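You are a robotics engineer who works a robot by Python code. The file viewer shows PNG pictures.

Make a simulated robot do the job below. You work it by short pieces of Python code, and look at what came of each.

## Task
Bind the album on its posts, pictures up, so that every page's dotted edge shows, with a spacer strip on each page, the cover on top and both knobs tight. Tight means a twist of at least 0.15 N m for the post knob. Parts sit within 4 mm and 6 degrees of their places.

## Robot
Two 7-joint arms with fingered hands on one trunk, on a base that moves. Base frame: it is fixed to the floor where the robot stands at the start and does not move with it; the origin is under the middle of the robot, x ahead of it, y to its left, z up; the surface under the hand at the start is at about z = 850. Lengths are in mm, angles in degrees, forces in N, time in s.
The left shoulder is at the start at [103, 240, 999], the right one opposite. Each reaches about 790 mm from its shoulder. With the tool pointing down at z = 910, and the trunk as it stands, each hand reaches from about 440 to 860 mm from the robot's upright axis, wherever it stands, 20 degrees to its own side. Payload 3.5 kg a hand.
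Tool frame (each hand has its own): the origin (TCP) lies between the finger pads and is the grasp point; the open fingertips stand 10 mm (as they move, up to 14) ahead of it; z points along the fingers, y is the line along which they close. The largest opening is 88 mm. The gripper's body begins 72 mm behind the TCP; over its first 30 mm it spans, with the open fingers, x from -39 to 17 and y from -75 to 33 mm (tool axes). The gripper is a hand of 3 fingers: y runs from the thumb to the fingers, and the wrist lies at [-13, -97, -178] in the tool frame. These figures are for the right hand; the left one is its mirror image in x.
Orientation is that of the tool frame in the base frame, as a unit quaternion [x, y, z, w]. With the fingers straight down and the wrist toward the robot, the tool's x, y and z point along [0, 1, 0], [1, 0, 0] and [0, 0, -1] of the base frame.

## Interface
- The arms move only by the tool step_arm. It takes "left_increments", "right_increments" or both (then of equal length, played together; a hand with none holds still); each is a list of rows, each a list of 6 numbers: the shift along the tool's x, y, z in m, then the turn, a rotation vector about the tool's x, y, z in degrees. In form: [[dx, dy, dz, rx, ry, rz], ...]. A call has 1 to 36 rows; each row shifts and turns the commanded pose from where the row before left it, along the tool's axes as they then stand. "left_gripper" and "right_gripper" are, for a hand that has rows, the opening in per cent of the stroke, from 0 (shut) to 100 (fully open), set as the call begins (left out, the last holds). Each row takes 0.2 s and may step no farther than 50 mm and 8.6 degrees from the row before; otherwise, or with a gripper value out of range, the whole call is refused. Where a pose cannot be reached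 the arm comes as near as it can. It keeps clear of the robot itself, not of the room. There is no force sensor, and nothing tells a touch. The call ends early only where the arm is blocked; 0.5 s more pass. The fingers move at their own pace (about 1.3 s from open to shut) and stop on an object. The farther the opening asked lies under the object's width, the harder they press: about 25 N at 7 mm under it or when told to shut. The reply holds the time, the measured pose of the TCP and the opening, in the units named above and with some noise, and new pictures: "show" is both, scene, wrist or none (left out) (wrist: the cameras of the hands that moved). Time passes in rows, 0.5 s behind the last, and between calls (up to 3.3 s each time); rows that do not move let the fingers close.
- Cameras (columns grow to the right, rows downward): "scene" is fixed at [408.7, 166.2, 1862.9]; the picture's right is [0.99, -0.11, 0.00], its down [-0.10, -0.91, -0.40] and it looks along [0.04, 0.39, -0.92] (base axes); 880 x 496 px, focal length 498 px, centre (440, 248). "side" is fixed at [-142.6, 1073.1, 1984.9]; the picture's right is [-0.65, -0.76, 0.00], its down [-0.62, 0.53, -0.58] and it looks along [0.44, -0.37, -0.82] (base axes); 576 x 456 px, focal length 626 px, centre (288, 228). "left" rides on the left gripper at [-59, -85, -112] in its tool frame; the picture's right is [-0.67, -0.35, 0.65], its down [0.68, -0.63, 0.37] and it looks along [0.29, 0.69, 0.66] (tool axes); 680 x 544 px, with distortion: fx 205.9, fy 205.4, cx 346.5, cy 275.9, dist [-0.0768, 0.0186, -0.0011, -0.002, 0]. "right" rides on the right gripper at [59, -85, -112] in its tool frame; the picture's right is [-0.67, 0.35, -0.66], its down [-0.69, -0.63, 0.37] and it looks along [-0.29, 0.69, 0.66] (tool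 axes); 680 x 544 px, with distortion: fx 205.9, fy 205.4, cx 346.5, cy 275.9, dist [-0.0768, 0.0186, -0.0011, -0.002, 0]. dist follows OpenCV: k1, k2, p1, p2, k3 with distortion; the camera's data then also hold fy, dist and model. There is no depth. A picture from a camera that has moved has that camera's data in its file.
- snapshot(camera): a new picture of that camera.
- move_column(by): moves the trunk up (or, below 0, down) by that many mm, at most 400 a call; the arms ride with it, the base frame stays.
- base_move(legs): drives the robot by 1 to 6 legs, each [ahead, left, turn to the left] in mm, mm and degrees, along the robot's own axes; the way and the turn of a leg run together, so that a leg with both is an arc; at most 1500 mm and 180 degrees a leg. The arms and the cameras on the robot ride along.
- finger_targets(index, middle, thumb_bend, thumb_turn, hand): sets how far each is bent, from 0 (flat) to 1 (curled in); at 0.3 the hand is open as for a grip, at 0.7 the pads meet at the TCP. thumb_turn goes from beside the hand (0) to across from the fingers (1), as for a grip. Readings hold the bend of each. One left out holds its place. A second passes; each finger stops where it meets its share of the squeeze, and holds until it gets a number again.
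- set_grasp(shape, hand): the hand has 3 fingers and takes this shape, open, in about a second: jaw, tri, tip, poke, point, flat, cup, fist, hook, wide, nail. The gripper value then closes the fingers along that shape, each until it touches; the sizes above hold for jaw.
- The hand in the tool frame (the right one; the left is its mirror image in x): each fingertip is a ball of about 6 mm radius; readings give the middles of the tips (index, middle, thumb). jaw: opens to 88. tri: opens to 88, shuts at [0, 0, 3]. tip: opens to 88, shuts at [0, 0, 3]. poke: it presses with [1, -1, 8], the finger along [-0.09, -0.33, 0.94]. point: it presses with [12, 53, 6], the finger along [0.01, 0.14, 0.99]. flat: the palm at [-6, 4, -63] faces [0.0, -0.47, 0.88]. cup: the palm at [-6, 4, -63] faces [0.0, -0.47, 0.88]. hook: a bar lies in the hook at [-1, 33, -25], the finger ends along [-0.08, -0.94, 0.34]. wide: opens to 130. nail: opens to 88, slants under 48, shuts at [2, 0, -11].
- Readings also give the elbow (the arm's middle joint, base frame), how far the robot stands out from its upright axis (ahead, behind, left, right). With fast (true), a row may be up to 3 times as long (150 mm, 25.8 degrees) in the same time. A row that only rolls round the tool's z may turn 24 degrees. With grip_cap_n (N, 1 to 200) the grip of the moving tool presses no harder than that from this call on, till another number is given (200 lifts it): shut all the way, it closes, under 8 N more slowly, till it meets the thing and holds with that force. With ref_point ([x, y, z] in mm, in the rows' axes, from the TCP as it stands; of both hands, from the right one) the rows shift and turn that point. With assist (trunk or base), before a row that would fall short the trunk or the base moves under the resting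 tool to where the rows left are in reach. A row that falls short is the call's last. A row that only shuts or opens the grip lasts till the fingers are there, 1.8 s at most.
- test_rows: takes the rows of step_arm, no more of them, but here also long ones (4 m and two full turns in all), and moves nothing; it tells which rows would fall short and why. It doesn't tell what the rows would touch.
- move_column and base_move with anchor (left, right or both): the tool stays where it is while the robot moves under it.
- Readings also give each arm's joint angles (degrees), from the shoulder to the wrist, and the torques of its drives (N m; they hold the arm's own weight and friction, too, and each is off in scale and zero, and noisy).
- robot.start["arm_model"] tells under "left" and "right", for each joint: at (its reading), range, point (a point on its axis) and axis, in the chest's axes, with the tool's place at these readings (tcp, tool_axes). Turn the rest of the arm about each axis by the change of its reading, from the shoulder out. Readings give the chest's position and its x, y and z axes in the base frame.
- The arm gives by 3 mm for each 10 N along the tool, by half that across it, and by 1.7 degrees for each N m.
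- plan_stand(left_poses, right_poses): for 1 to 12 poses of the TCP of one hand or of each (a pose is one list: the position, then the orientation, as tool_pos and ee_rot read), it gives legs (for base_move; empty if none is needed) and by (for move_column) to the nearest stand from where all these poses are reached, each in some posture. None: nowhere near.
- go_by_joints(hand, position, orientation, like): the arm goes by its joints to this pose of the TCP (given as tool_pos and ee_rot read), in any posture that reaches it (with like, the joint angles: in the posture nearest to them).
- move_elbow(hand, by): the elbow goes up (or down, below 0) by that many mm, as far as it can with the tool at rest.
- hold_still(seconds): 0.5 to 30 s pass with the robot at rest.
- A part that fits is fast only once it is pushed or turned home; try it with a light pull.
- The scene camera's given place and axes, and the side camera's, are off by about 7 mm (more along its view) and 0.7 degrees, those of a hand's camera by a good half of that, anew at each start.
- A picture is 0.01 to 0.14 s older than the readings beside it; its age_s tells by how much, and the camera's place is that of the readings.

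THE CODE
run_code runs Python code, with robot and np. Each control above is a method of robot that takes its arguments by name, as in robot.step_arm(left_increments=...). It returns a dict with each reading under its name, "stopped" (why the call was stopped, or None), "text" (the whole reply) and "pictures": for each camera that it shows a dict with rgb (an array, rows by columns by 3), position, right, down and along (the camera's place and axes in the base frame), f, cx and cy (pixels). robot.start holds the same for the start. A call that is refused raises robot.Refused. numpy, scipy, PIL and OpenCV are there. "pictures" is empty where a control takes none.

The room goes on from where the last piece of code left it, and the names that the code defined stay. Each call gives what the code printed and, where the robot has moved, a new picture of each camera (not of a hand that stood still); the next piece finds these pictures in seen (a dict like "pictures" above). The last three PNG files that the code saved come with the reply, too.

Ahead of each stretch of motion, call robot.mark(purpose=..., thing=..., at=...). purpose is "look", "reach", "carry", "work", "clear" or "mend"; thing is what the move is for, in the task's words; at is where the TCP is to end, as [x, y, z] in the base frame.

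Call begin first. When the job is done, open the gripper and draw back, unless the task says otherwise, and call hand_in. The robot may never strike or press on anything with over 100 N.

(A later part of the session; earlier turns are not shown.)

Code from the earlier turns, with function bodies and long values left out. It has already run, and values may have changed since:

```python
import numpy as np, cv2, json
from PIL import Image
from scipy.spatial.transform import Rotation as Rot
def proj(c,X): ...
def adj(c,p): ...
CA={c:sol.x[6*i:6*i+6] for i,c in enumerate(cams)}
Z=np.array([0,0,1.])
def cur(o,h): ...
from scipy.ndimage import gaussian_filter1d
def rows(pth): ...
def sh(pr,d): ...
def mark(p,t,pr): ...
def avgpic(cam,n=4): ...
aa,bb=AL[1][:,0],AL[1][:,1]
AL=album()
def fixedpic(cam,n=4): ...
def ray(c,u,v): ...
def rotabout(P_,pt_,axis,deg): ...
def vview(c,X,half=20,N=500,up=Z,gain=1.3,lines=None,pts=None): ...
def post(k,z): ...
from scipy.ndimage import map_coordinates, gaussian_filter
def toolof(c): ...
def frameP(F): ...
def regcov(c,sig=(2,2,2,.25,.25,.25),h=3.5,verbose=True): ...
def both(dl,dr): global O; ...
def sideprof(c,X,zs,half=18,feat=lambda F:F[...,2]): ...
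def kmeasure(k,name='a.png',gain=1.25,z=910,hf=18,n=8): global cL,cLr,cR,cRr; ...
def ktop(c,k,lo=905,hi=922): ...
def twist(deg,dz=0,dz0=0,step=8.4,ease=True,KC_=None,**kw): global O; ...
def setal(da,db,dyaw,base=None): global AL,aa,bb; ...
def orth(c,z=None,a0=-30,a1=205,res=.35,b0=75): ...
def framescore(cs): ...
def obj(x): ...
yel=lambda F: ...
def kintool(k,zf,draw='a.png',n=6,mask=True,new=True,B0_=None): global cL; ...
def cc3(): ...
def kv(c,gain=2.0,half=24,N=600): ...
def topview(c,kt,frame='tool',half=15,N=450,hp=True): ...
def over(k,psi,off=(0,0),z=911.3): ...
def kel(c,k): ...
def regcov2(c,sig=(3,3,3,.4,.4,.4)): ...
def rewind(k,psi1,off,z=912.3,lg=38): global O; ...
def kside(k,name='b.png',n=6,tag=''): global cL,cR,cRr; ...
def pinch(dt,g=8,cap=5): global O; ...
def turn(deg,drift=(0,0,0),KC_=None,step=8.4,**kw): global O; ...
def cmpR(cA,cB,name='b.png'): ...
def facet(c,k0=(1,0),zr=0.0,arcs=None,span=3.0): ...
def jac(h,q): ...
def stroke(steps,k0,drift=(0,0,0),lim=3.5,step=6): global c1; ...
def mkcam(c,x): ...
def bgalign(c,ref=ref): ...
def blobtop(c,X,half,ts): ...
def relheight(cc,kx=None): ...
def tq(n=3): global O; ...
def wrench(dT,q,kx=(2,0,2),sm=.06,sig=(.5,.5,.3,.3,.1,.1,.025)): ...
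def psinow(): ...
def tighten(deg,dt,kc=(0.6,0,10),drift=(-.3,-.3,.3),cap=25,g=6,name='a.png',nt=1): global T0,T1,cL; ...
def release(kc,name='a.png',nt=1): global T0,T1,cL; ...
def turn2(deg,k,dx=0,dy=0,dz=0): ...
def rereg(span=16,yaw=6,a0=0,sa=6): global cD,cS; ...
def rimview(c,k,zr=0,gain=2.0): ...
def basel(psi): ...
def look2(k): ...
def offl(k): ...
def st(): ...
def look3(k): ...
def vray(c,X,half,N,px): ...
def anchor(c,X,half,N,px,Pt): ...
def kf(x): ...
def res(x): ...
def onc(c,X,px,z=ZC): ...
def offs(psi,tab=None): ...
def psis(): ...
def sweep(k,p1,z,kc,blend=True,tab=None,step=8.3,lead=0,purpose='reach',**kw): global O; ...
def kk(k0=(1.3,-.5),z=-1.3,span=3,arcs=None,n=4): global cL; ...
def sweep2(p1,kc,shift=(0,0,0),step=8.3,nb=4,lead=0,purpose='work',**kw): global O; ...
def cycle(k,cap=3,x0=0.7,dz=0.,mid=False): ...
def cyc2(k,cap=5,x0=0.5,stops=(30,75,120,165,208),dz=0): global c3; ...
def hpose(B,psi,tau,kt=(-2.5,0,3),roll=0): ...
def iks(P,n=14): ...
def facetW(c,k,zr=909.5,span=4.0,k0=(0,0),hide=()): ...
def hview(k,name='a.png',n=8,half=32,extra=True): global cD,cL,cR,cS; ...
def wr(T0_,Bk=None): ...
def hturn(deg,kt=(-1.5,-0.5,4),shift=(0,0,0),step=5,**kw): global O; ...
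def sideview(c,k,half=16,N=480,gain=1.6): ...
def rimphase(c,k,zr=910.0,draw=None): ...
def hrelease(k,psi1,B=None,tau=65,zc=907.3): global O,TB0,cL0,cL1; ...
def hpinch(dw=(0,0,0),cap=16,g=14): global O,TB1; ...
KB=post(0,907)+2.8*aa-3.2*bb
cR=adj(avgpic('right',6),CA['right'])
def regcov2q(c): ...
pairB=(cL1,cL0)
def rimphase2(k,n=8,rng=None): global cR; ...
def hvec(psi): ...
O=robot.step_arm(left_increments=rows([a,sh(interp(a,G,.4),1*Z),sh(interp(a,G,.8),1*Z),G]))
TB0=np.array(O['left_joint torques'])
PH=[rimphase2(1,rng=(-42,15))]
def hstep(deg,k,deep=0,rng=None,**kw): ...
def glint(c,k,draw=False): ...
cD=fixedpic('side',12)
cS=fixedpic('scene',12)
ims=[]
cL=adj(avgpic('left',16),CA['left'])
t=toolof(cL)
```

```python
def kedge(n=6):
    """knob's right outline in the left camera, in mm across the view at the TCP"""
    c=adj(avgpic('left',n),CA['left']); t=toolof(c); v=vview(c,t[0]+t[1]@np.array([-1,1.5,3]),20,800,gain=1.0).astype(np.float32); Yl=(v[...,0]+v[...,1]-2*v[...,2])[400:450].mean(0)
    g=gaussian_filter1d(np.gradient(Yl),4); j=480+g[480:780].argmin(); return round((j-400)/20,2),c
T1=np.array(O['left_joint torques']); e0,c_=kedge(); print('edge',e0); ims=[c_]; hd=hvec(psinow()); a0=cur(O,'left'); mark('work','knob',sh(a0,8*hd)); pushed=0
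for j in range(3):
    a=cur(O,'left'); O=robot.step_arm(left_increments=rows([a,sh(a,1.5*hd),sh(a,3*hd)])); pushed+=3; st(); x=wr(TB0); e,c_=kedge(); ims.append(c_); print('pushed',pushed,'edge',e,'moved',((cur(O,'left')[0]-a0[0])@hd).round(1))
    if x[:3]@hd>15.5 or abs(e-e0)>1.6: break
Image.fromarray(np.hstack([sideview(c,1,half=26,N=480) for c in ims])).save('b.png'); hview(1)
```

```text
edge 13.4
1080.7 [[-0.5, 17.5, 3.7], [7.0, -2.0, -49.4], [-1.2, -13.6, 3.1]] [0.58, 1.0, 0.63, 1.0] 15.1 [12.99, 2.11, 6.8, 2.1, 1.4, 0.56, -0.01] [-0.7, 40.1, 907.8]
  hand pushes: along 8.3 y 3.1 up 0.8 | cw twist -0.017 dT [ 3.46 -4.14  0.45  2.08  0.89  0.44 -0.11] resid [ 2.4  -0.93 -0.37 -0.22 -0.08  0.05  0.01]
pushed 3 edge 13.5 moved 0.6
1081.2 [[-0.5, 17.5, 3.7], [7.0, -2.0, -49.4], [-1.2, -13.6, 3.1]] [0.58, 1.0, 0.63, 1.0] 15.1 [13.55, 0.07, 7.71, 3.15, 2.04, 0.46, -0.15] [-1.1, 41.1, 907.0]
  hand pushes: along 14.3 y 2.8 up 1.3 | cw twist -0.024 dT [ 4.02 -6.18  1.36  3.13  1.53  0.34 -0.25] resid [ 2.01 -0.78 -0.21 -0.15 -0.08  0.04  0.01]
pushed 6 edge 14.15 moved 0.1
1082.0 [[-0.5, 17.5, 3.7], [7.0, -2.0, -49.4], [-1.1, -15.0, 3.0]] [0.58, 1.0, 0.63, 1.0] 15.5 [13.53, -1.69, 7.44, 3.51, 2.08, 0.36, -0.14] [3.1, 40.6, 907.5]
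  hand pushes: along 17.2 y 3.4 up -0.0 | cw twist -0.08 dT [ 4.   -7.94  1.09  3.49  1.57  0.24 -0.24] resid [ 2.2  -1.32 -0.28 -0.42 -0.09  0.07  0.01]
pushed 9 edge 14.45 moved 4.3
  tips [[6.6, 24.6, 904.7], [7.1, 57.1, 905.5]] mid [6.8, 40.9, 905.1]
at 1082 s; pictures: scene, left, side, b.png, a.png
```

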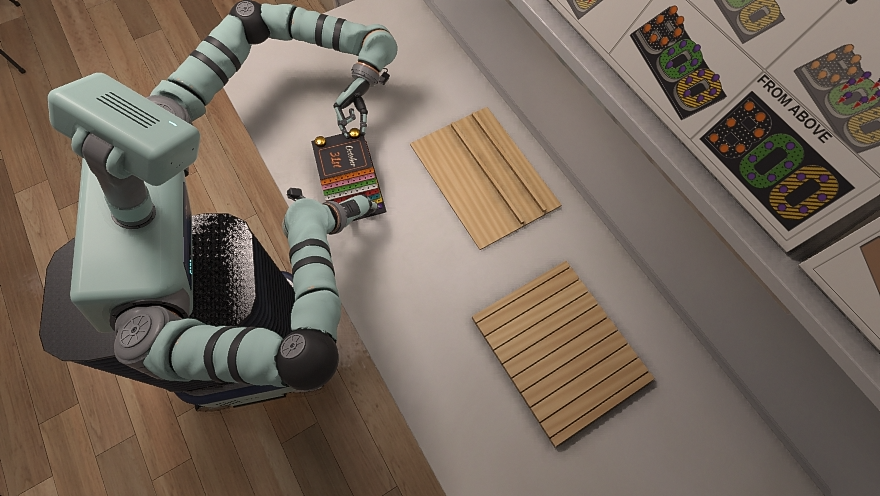

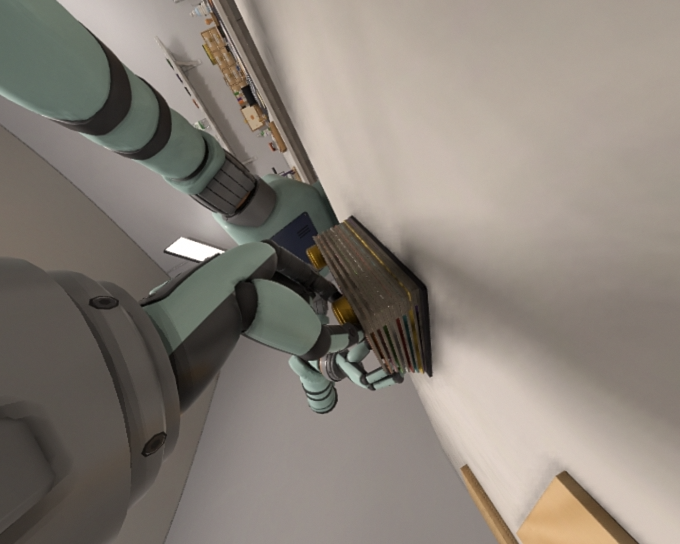

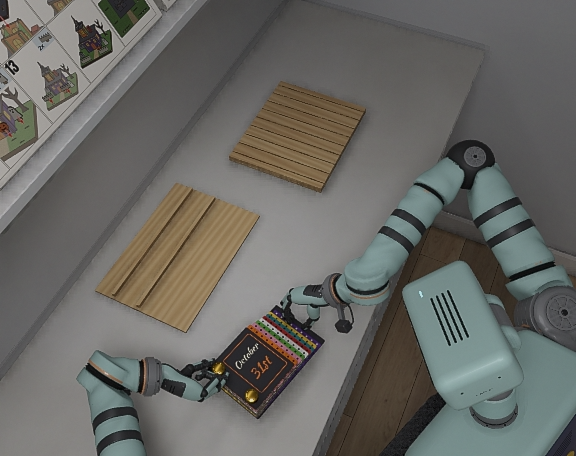

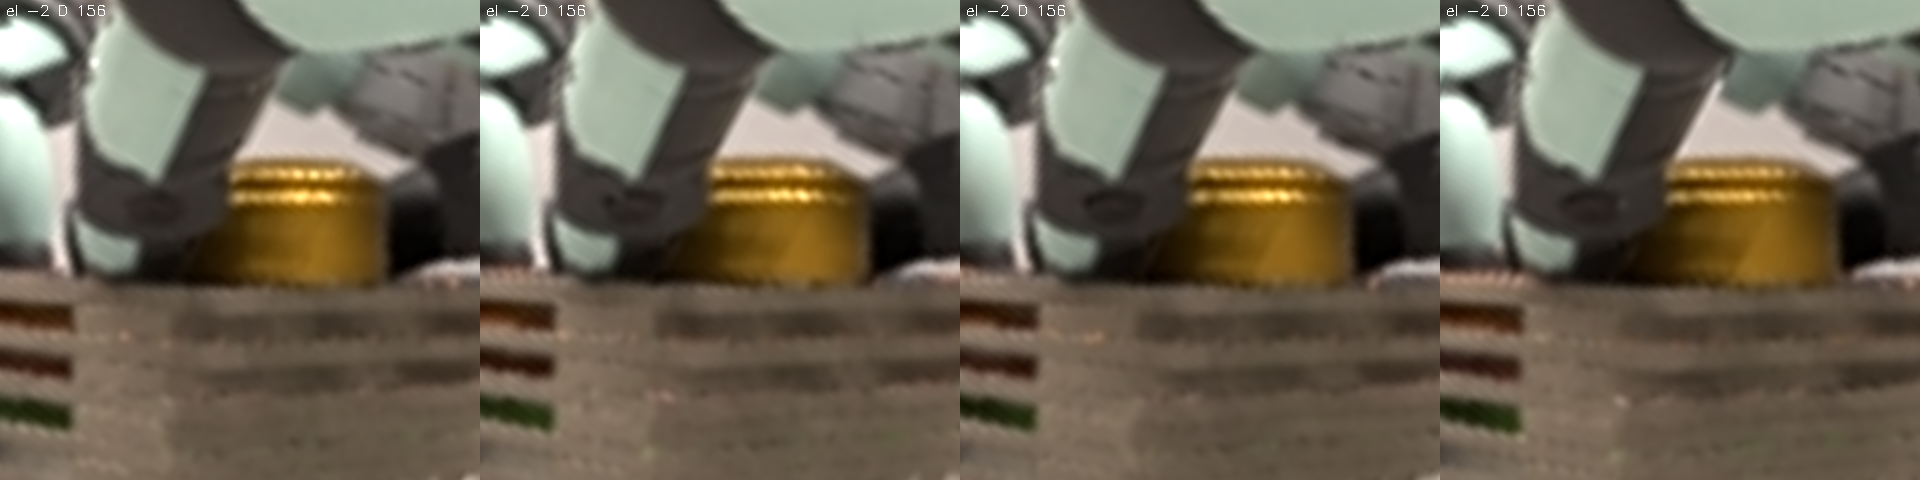

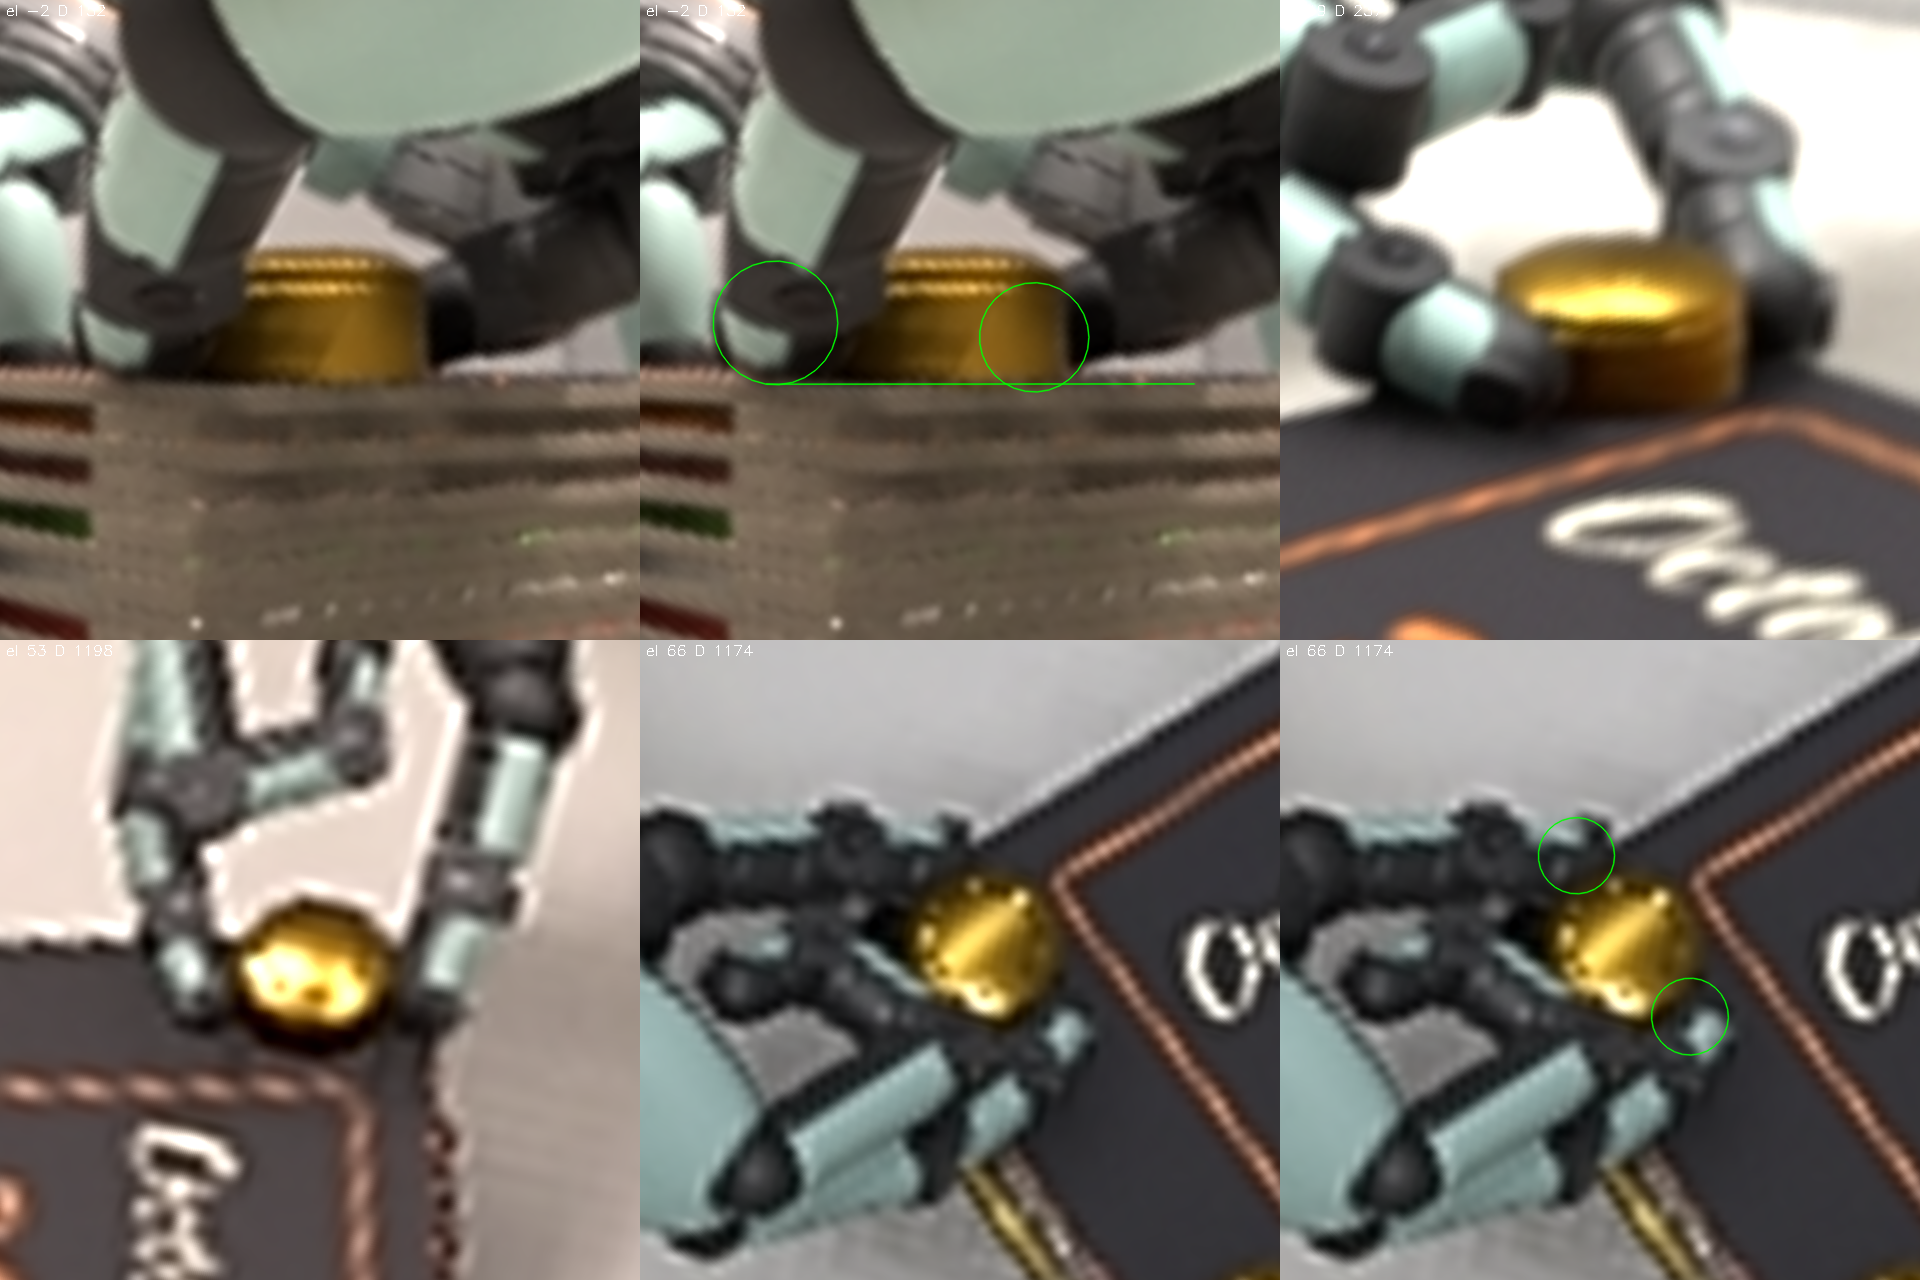

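```python
a=cur(O,'left'); mark('work','knob',sh(a,-2*hd)); tp=np.array(O['left_fingertips']); pt=a[0]+a[1]@((tp[0]+tp[2])/2-np.array([.42,0,.9])*2.5)
pp=[a,sh(a,-3*hd),sh(a,-6*hd)]+[sh(rotabout(a,pt,-Z,g),-6.5*hd) for g in (4,8,11)]
O=robot.step_arm(left_increments=rows(pp)); print(O['stopped'],psinow()); st(); wr(TB0); rimphase2(1,rng=(-42,28)); print(kedge()[0]); hview(1)
```

```text
None 103.59854527086293
1083.5 [[-0.5, 17.5, 3.7], [6.8, -3.2, -49.2], [-1.1, -15.0, 3.0]] [0.57, 1.0, 0.63, 1.0] 14.8 [13.74, 3.93, 5.91, 0.32, 0.67, 0.71, 0.0] [2.0, 40.4, 907.9]
  hand pushes: along 0.7 y 1.6 up 1.8 | cw twist 0.358 dT [ 4.21 -2.32 -0.44  0.3   0.16  0.59 -0.1 ] resid [ 3.55 -1.9  -0.87 -0.54 -0.15  0.13  0.01]
  rim phase 16.2 amp 0.043 rms 0.054 z 910.5 over 71
15.2
  tips [[1.9, 23.7, 904.8], [8.8, 55.4, 905.6]] mid [5.3, 39.5, 905.2]
at 1083 s; pictures: scene, left, side, a.png
```

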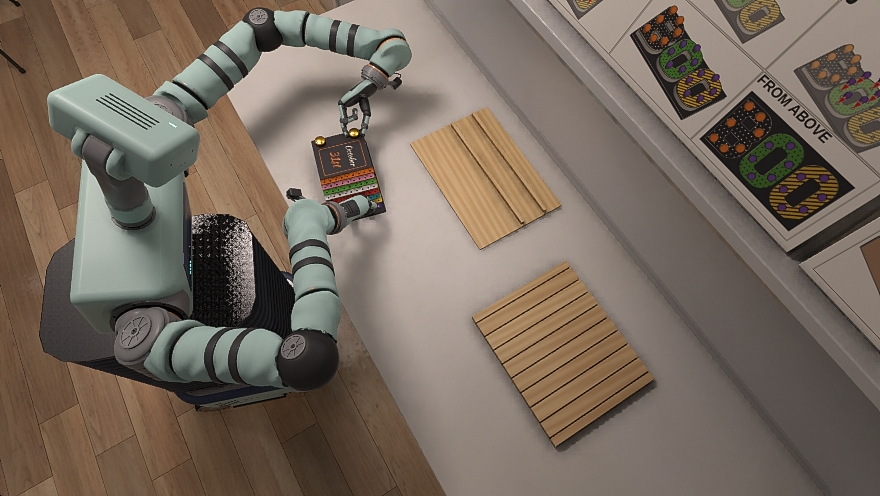

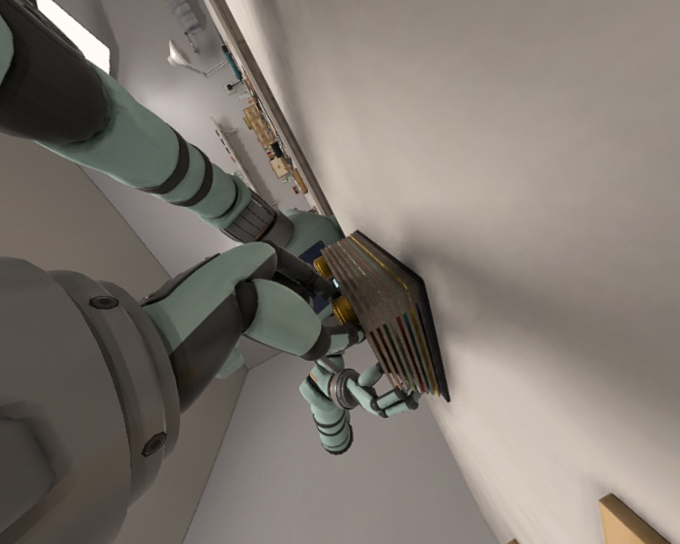

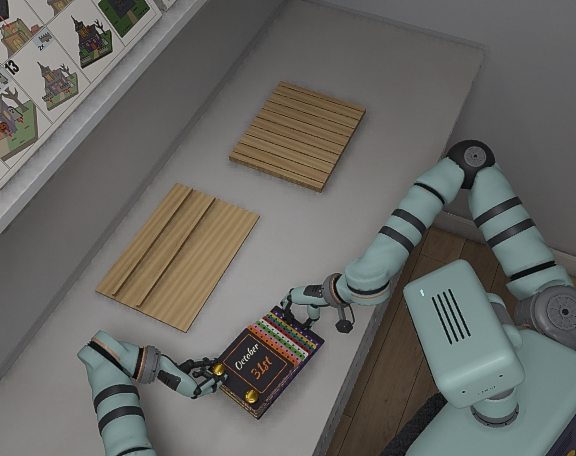

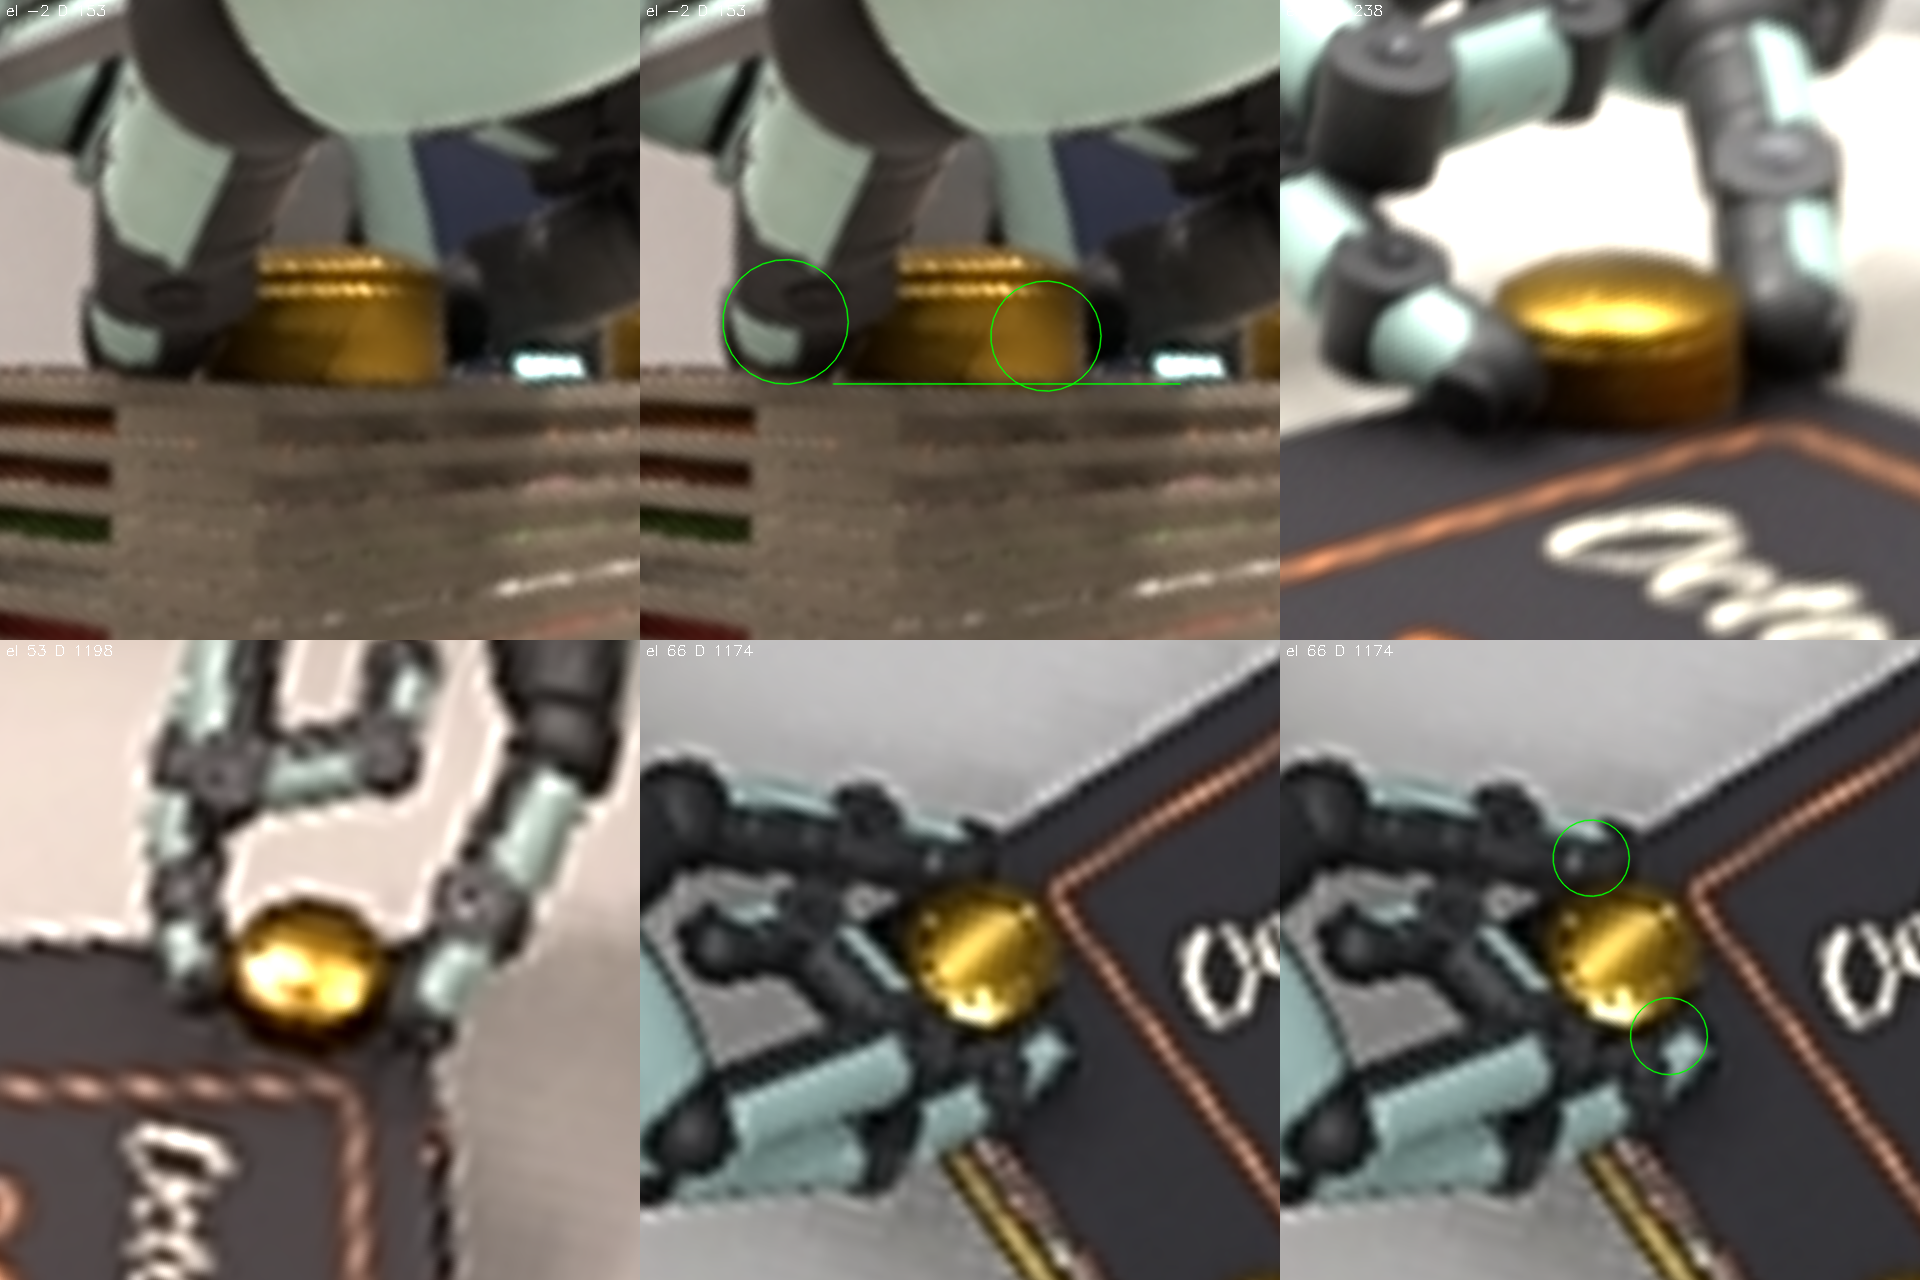

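```python
hrelease(1,None); pairA=(cL1,cL0); rereg(span=4,yaw=1.5,sa=4,a0=2); rimphase2(1,rng=(-42,32)); rimphase2(0)
def camrot(c1,c0):
    """turn of the camera between two pictures, from far things"""
    g=[cv2.cvtColor(np.clip(c['rgb'],0,255).astype(np.uint8),cv2.COLOR_RGB2GRAY) for c in (c1,c0)]; m=np.zeros_like(g[0]); m[20:215,10:300]=255; m[470:540,200:330]=255
    p=cv2.goodFeaturesToTrack(g[0],150,.01,5,mask=m); q,ok,_=cv2.calcOpticalFlowPyrLK(g[0],g[1],p,None,winSize=(15,15)); p=p[ok[:,0]>0,0]; q=q[ok[:,0]>0,0]
    A=np.array([ray(c0,*x)[1] for x in p]); B=np.array([ray(c0,*x)[1] for x in q]); keep=np.ones(len(A),bool)
    for it in range(4):
        R=Rot.align_vectors(B[keep],A[keep])[0]; e=np.linalg.norm(R.apply(A)-B,axis=1); keep=e<=np.percentile(e,60)
    return np.degrees(R.as_rotvec())@AL[1],np.degrees(np.median(e))
print('A',camrot(*pairA),'B',camrot(*pairB))
```

```text
t=1085.0 None [630.33 669.1  906.2 ] open 35.3 [[-1.5, 23.1, 2.7], [7.6, -3.3, -40.3], [0.4, -25.8, 3.0]] [0.54, 0.93, 0.54, 1.0]
  hand pushes: along 2.7 y 1.1 up 1.3 | cw twist 0.152 dT [ 1.2  -1.87  0.43  0.56  0.41  0.42 -0.11] resid [ 0.53 -0.86 -0.09 -0.33 -0.05  0.06  0.  ]
  released tcp [3.4, 39.4, 906.2]
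album moved [ 0.31 -2.85  0.53] score 1954 posts mid [590.3 682.9   0. ] from start 22.4 yaw 3.8
  rim phase 27.9 amp 0.082 rms 0.064 z 910.0 over 75
  rim phase 3.1 amp 0.096 rms 0.043 z 910.25 over 93
A (array([ 0.22, -0.04,  0.22]), np.float64(0.027928659436799213)) B (array([-0.02, -0.09,  0.32]), np.float64(0.047718691124243255))
at 1085 s; pictures: scene, left, side
```

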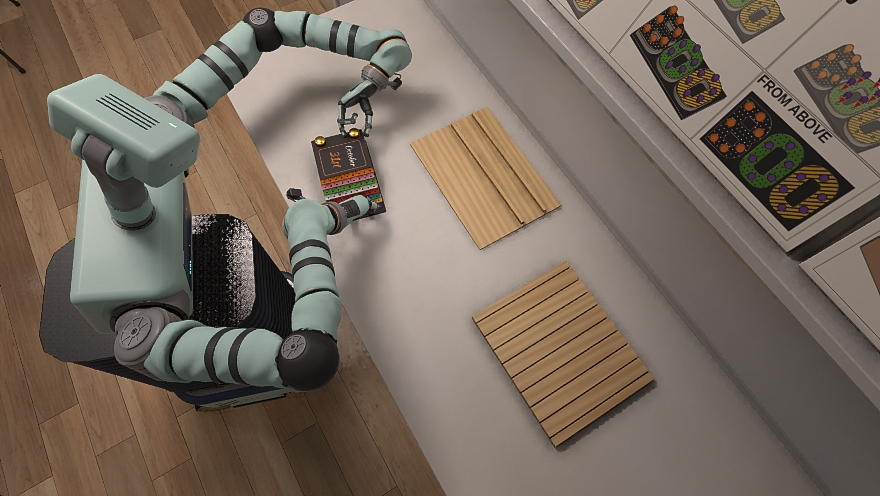

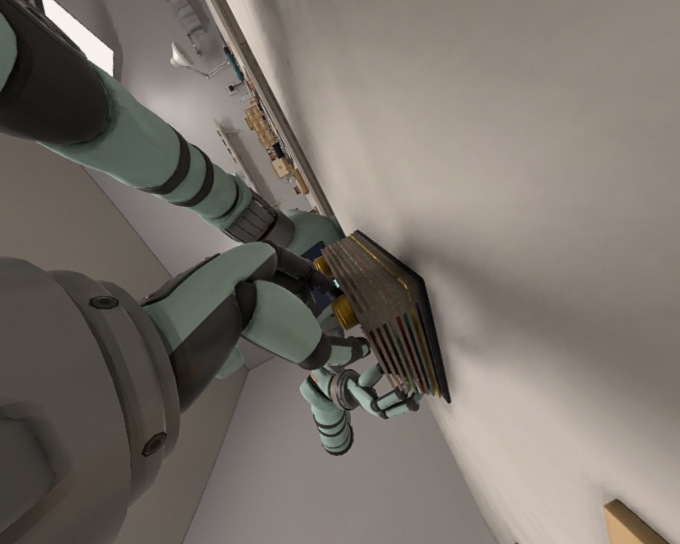

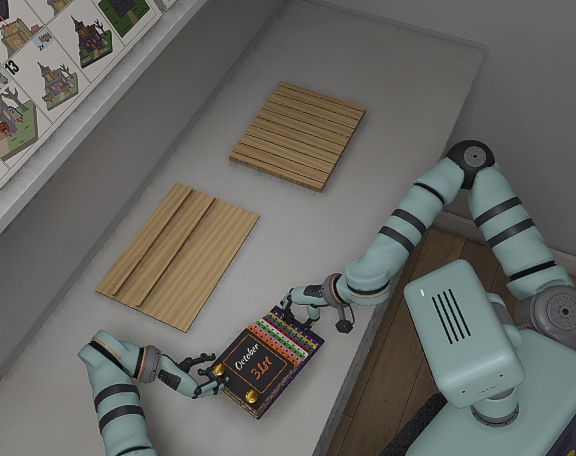

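```python
def hrewind(B,psi1,zc=907.3,tau=65,roll=1.0):
    global O,TB0
    a=cur(O,'left'); p0=psinow(); n=int(np.ceil(abs(p0-psi1)/7.5))+1; w=np.ones(n); w[0]=w[-1]=.5; f=np.r_[0,np.cumsum(w)/w.sum()]
    Pn=lambda p,z:hpose(np.r_[B[:2],z],p,tau,kt=(0,0,3.0),roll=roll); d0=a[0]-Pn(p0,zc)[0]; R0=Rot.from_matrix(Pn(p0,zc)[1].T@a[1]).as_rotvec(); pp=[a]
    for x in f[1:]:
        P=Pn(p0+(psi1-p0)*x,zc+2.0*min(1,4*x,4*(1-x))); pp.append((P[0]+max(0,1-2*x)*d0,P[1]@Rot.from_rotvec((1-x)*R0).as_matrix()))
    mark('reach','knob',pp[-1]); O=robot.step_arm(left_increments=rows(pp)); st(); TB0=np.array(O['left_joint torques'])
KA=post(1,907)+2.2*aa+0.2*bb
hrewind(KA+2.6*hvec(66),66,zc=907.0); hview(1); rimphase2(1,rng=(-42,12))
```

```text
1086.9 [[0.0, 23.9, 2.5], [7.6, -3.3, -40.3], [0.4, -25.8, 3.0]] [0.53, 0.93, 0.54, 1.0] 35.7 [8.52, 6.56, 6.67, -0.14, 0.43, 0.25, 0.05] [3.1, 40.7, 906.9]
  tips [[15.3, 20.3, 907.9], [-4.0, 66.1, 908.6]] mid [5.7, 43.2, 908.2]
  rim phase 25.3 amp 0.087 rms 0.045 z 910.0 over 55
at 1087 s; pictures: scene, left, side, a.png
```

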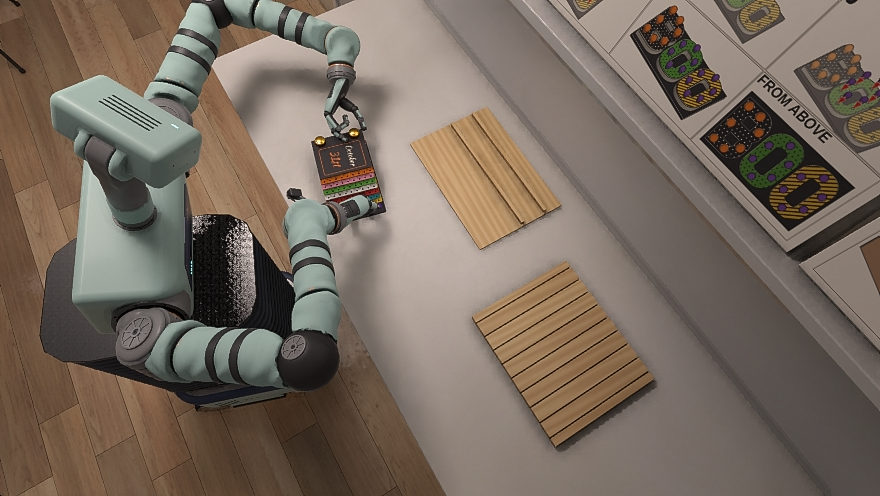

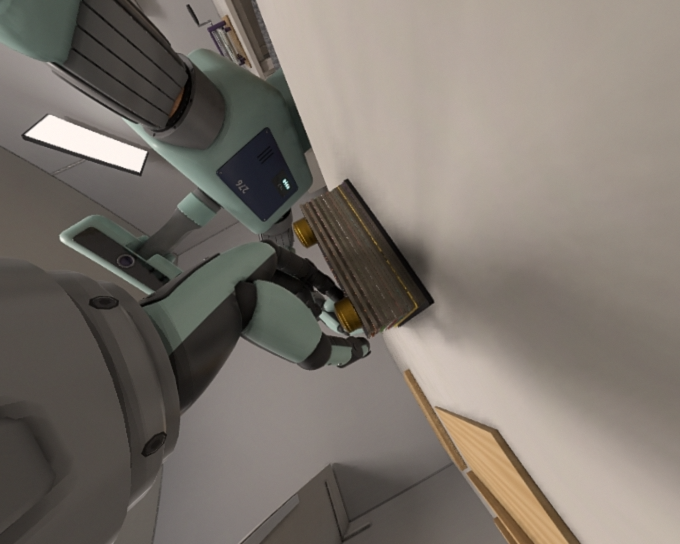

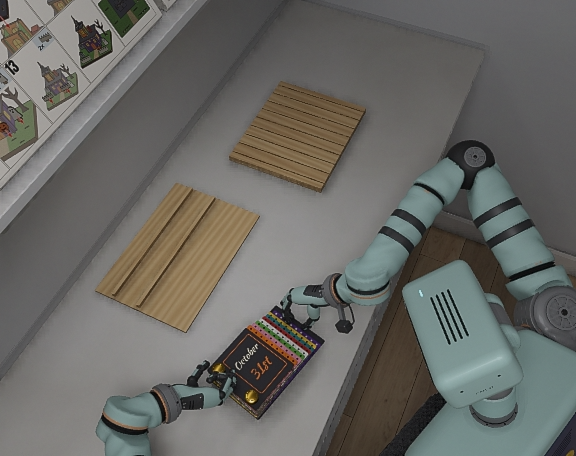

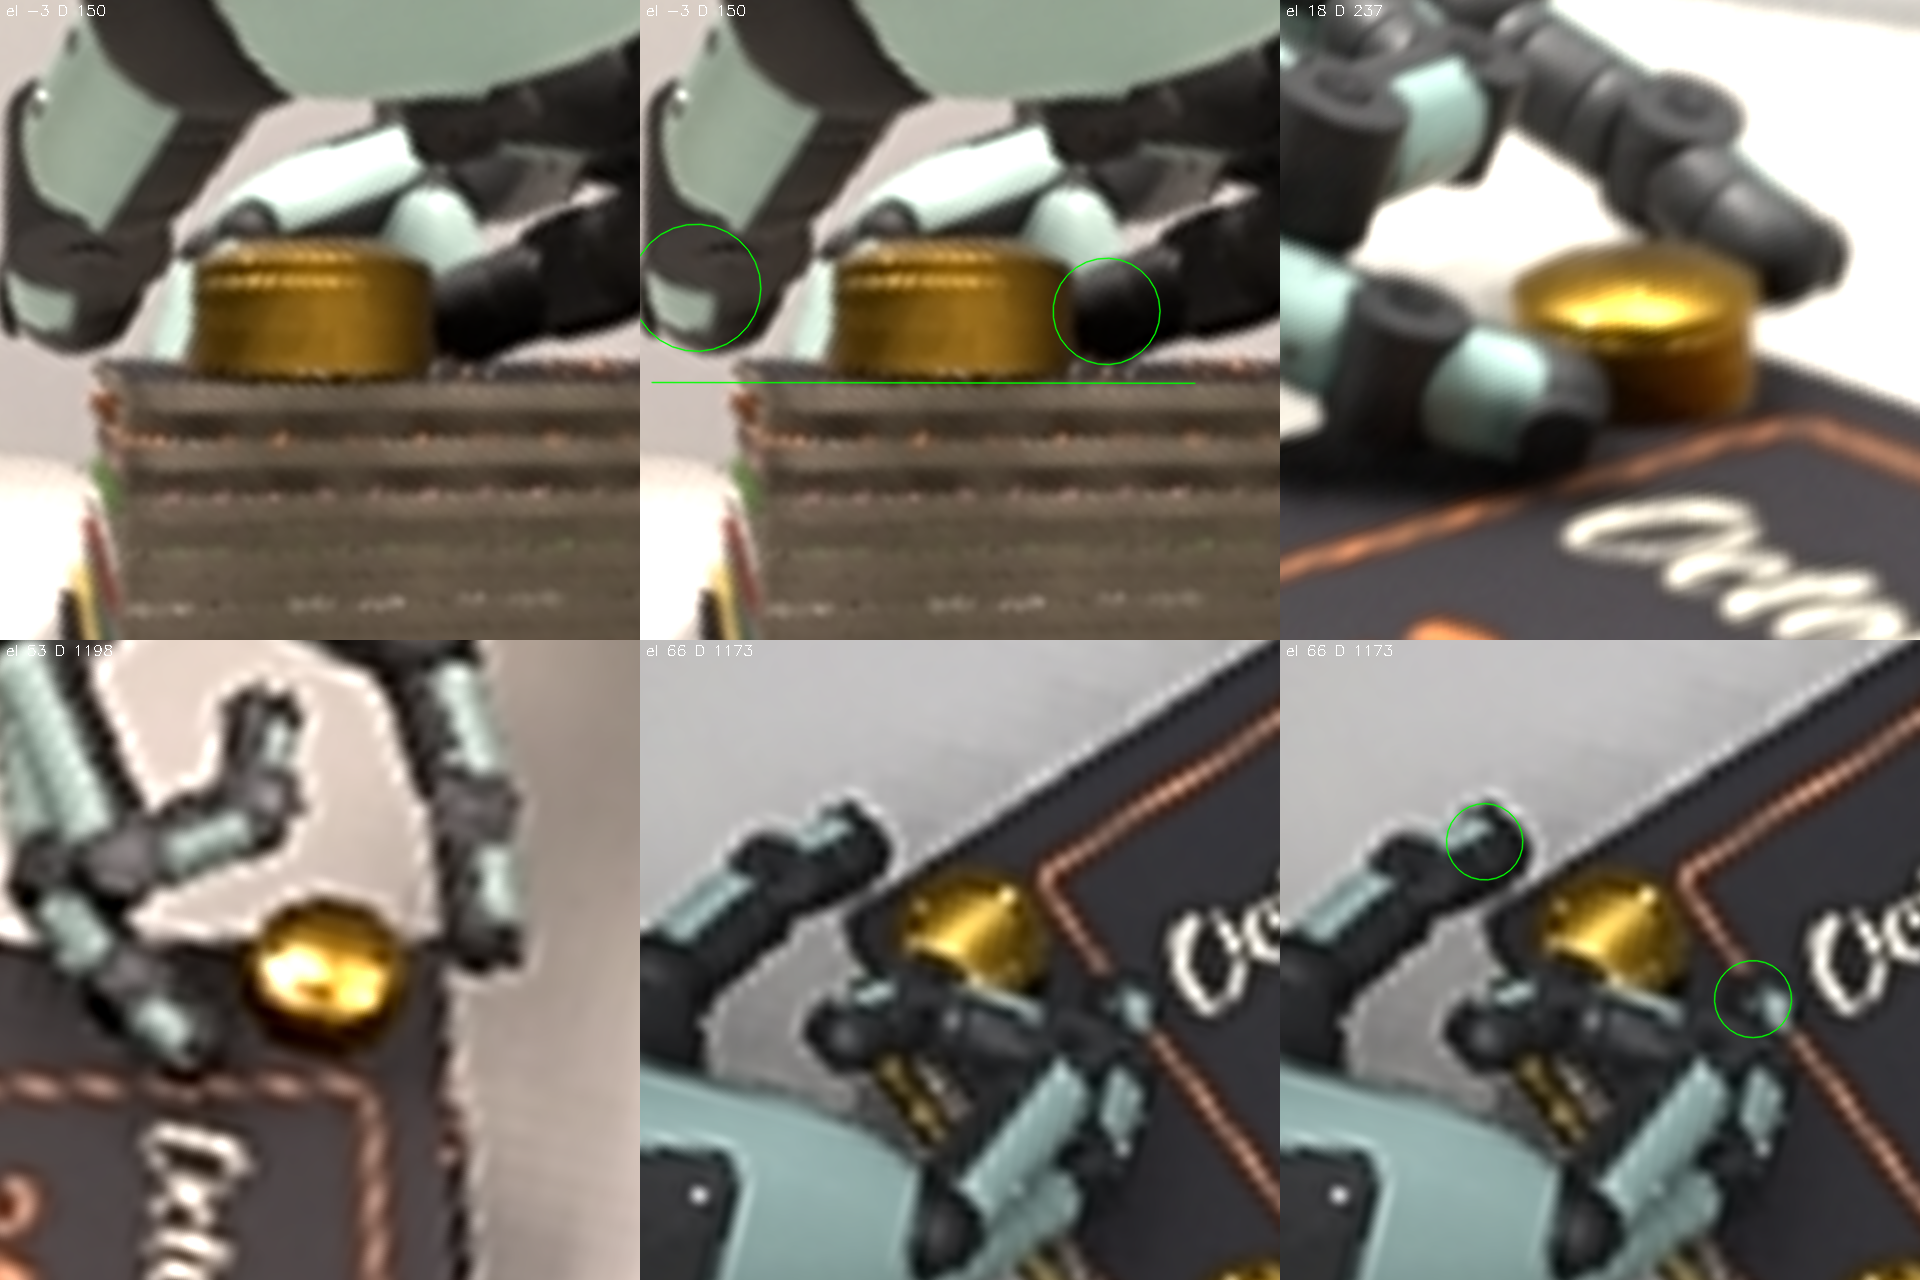

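```python
st()
print(KA,KB,PH)
```

```text
1086.9 [[0.0, 23.9, 2.5], [7.6, -3.3, -40.3], [0.4, -25.8, 3.0]] [0.53, 0.93, 0.54, 1.0] 35.7 [8.52, 6.56, 6.67, -0.14, 0.43, 0.25, 0.05] [3.1, 40.7, 906.9]
[286.31 873.64 907.  ] [207.79 861.17 907.  ] [np.float64(8.850131302407592), np.float64(25.428670320234154), np.float64(47.9371962188561)]
at 1087 s; pictures: none, as the robot has not moved
```

```python
TB0=np.array(O['left_joint torques'])
hpinch(-2.1*hvec(66)+1.3*cur(O,'left')[1][:,1],cap=30,g=10)
PH=[rimphase2(1,rng=(-42,15))]; print(PH)
hview(1,'a.png')
```

```text
1088.4 [[0.0, 14.2, 2.6], [6.9, -2.9, -45.2], [-1.1, -13.0, 2.3]] [0.62, 0.98, 0.62, 1.0] 18.9 [10.77, 7.34, 7.86, -0.93, 1.05, 0.43, 0.05] [0.6, 38.9, 907.5]
  hand pushes: along -1.4 y -0.5 up 4.4 | cw twist -0.212 dT [ 2.25  0.78  1.19 -0.79  0.62  0.18  0.  ] resid [ 0.86 -0.39 -0.16 -0.18 -0.02  0.02  0.  ]
  rim phase 17.4 amp 0.806 rms 0.544 z 910.5 over 58
[np.float64(17.432022894193814)]
  tips [[10.0, 28.2, 907.4], [-1.5, 52.9, 906.9]] mid [4.3, 40.5, 907.1]
at 1088 s; pictures: scene, left, side, a.png
```

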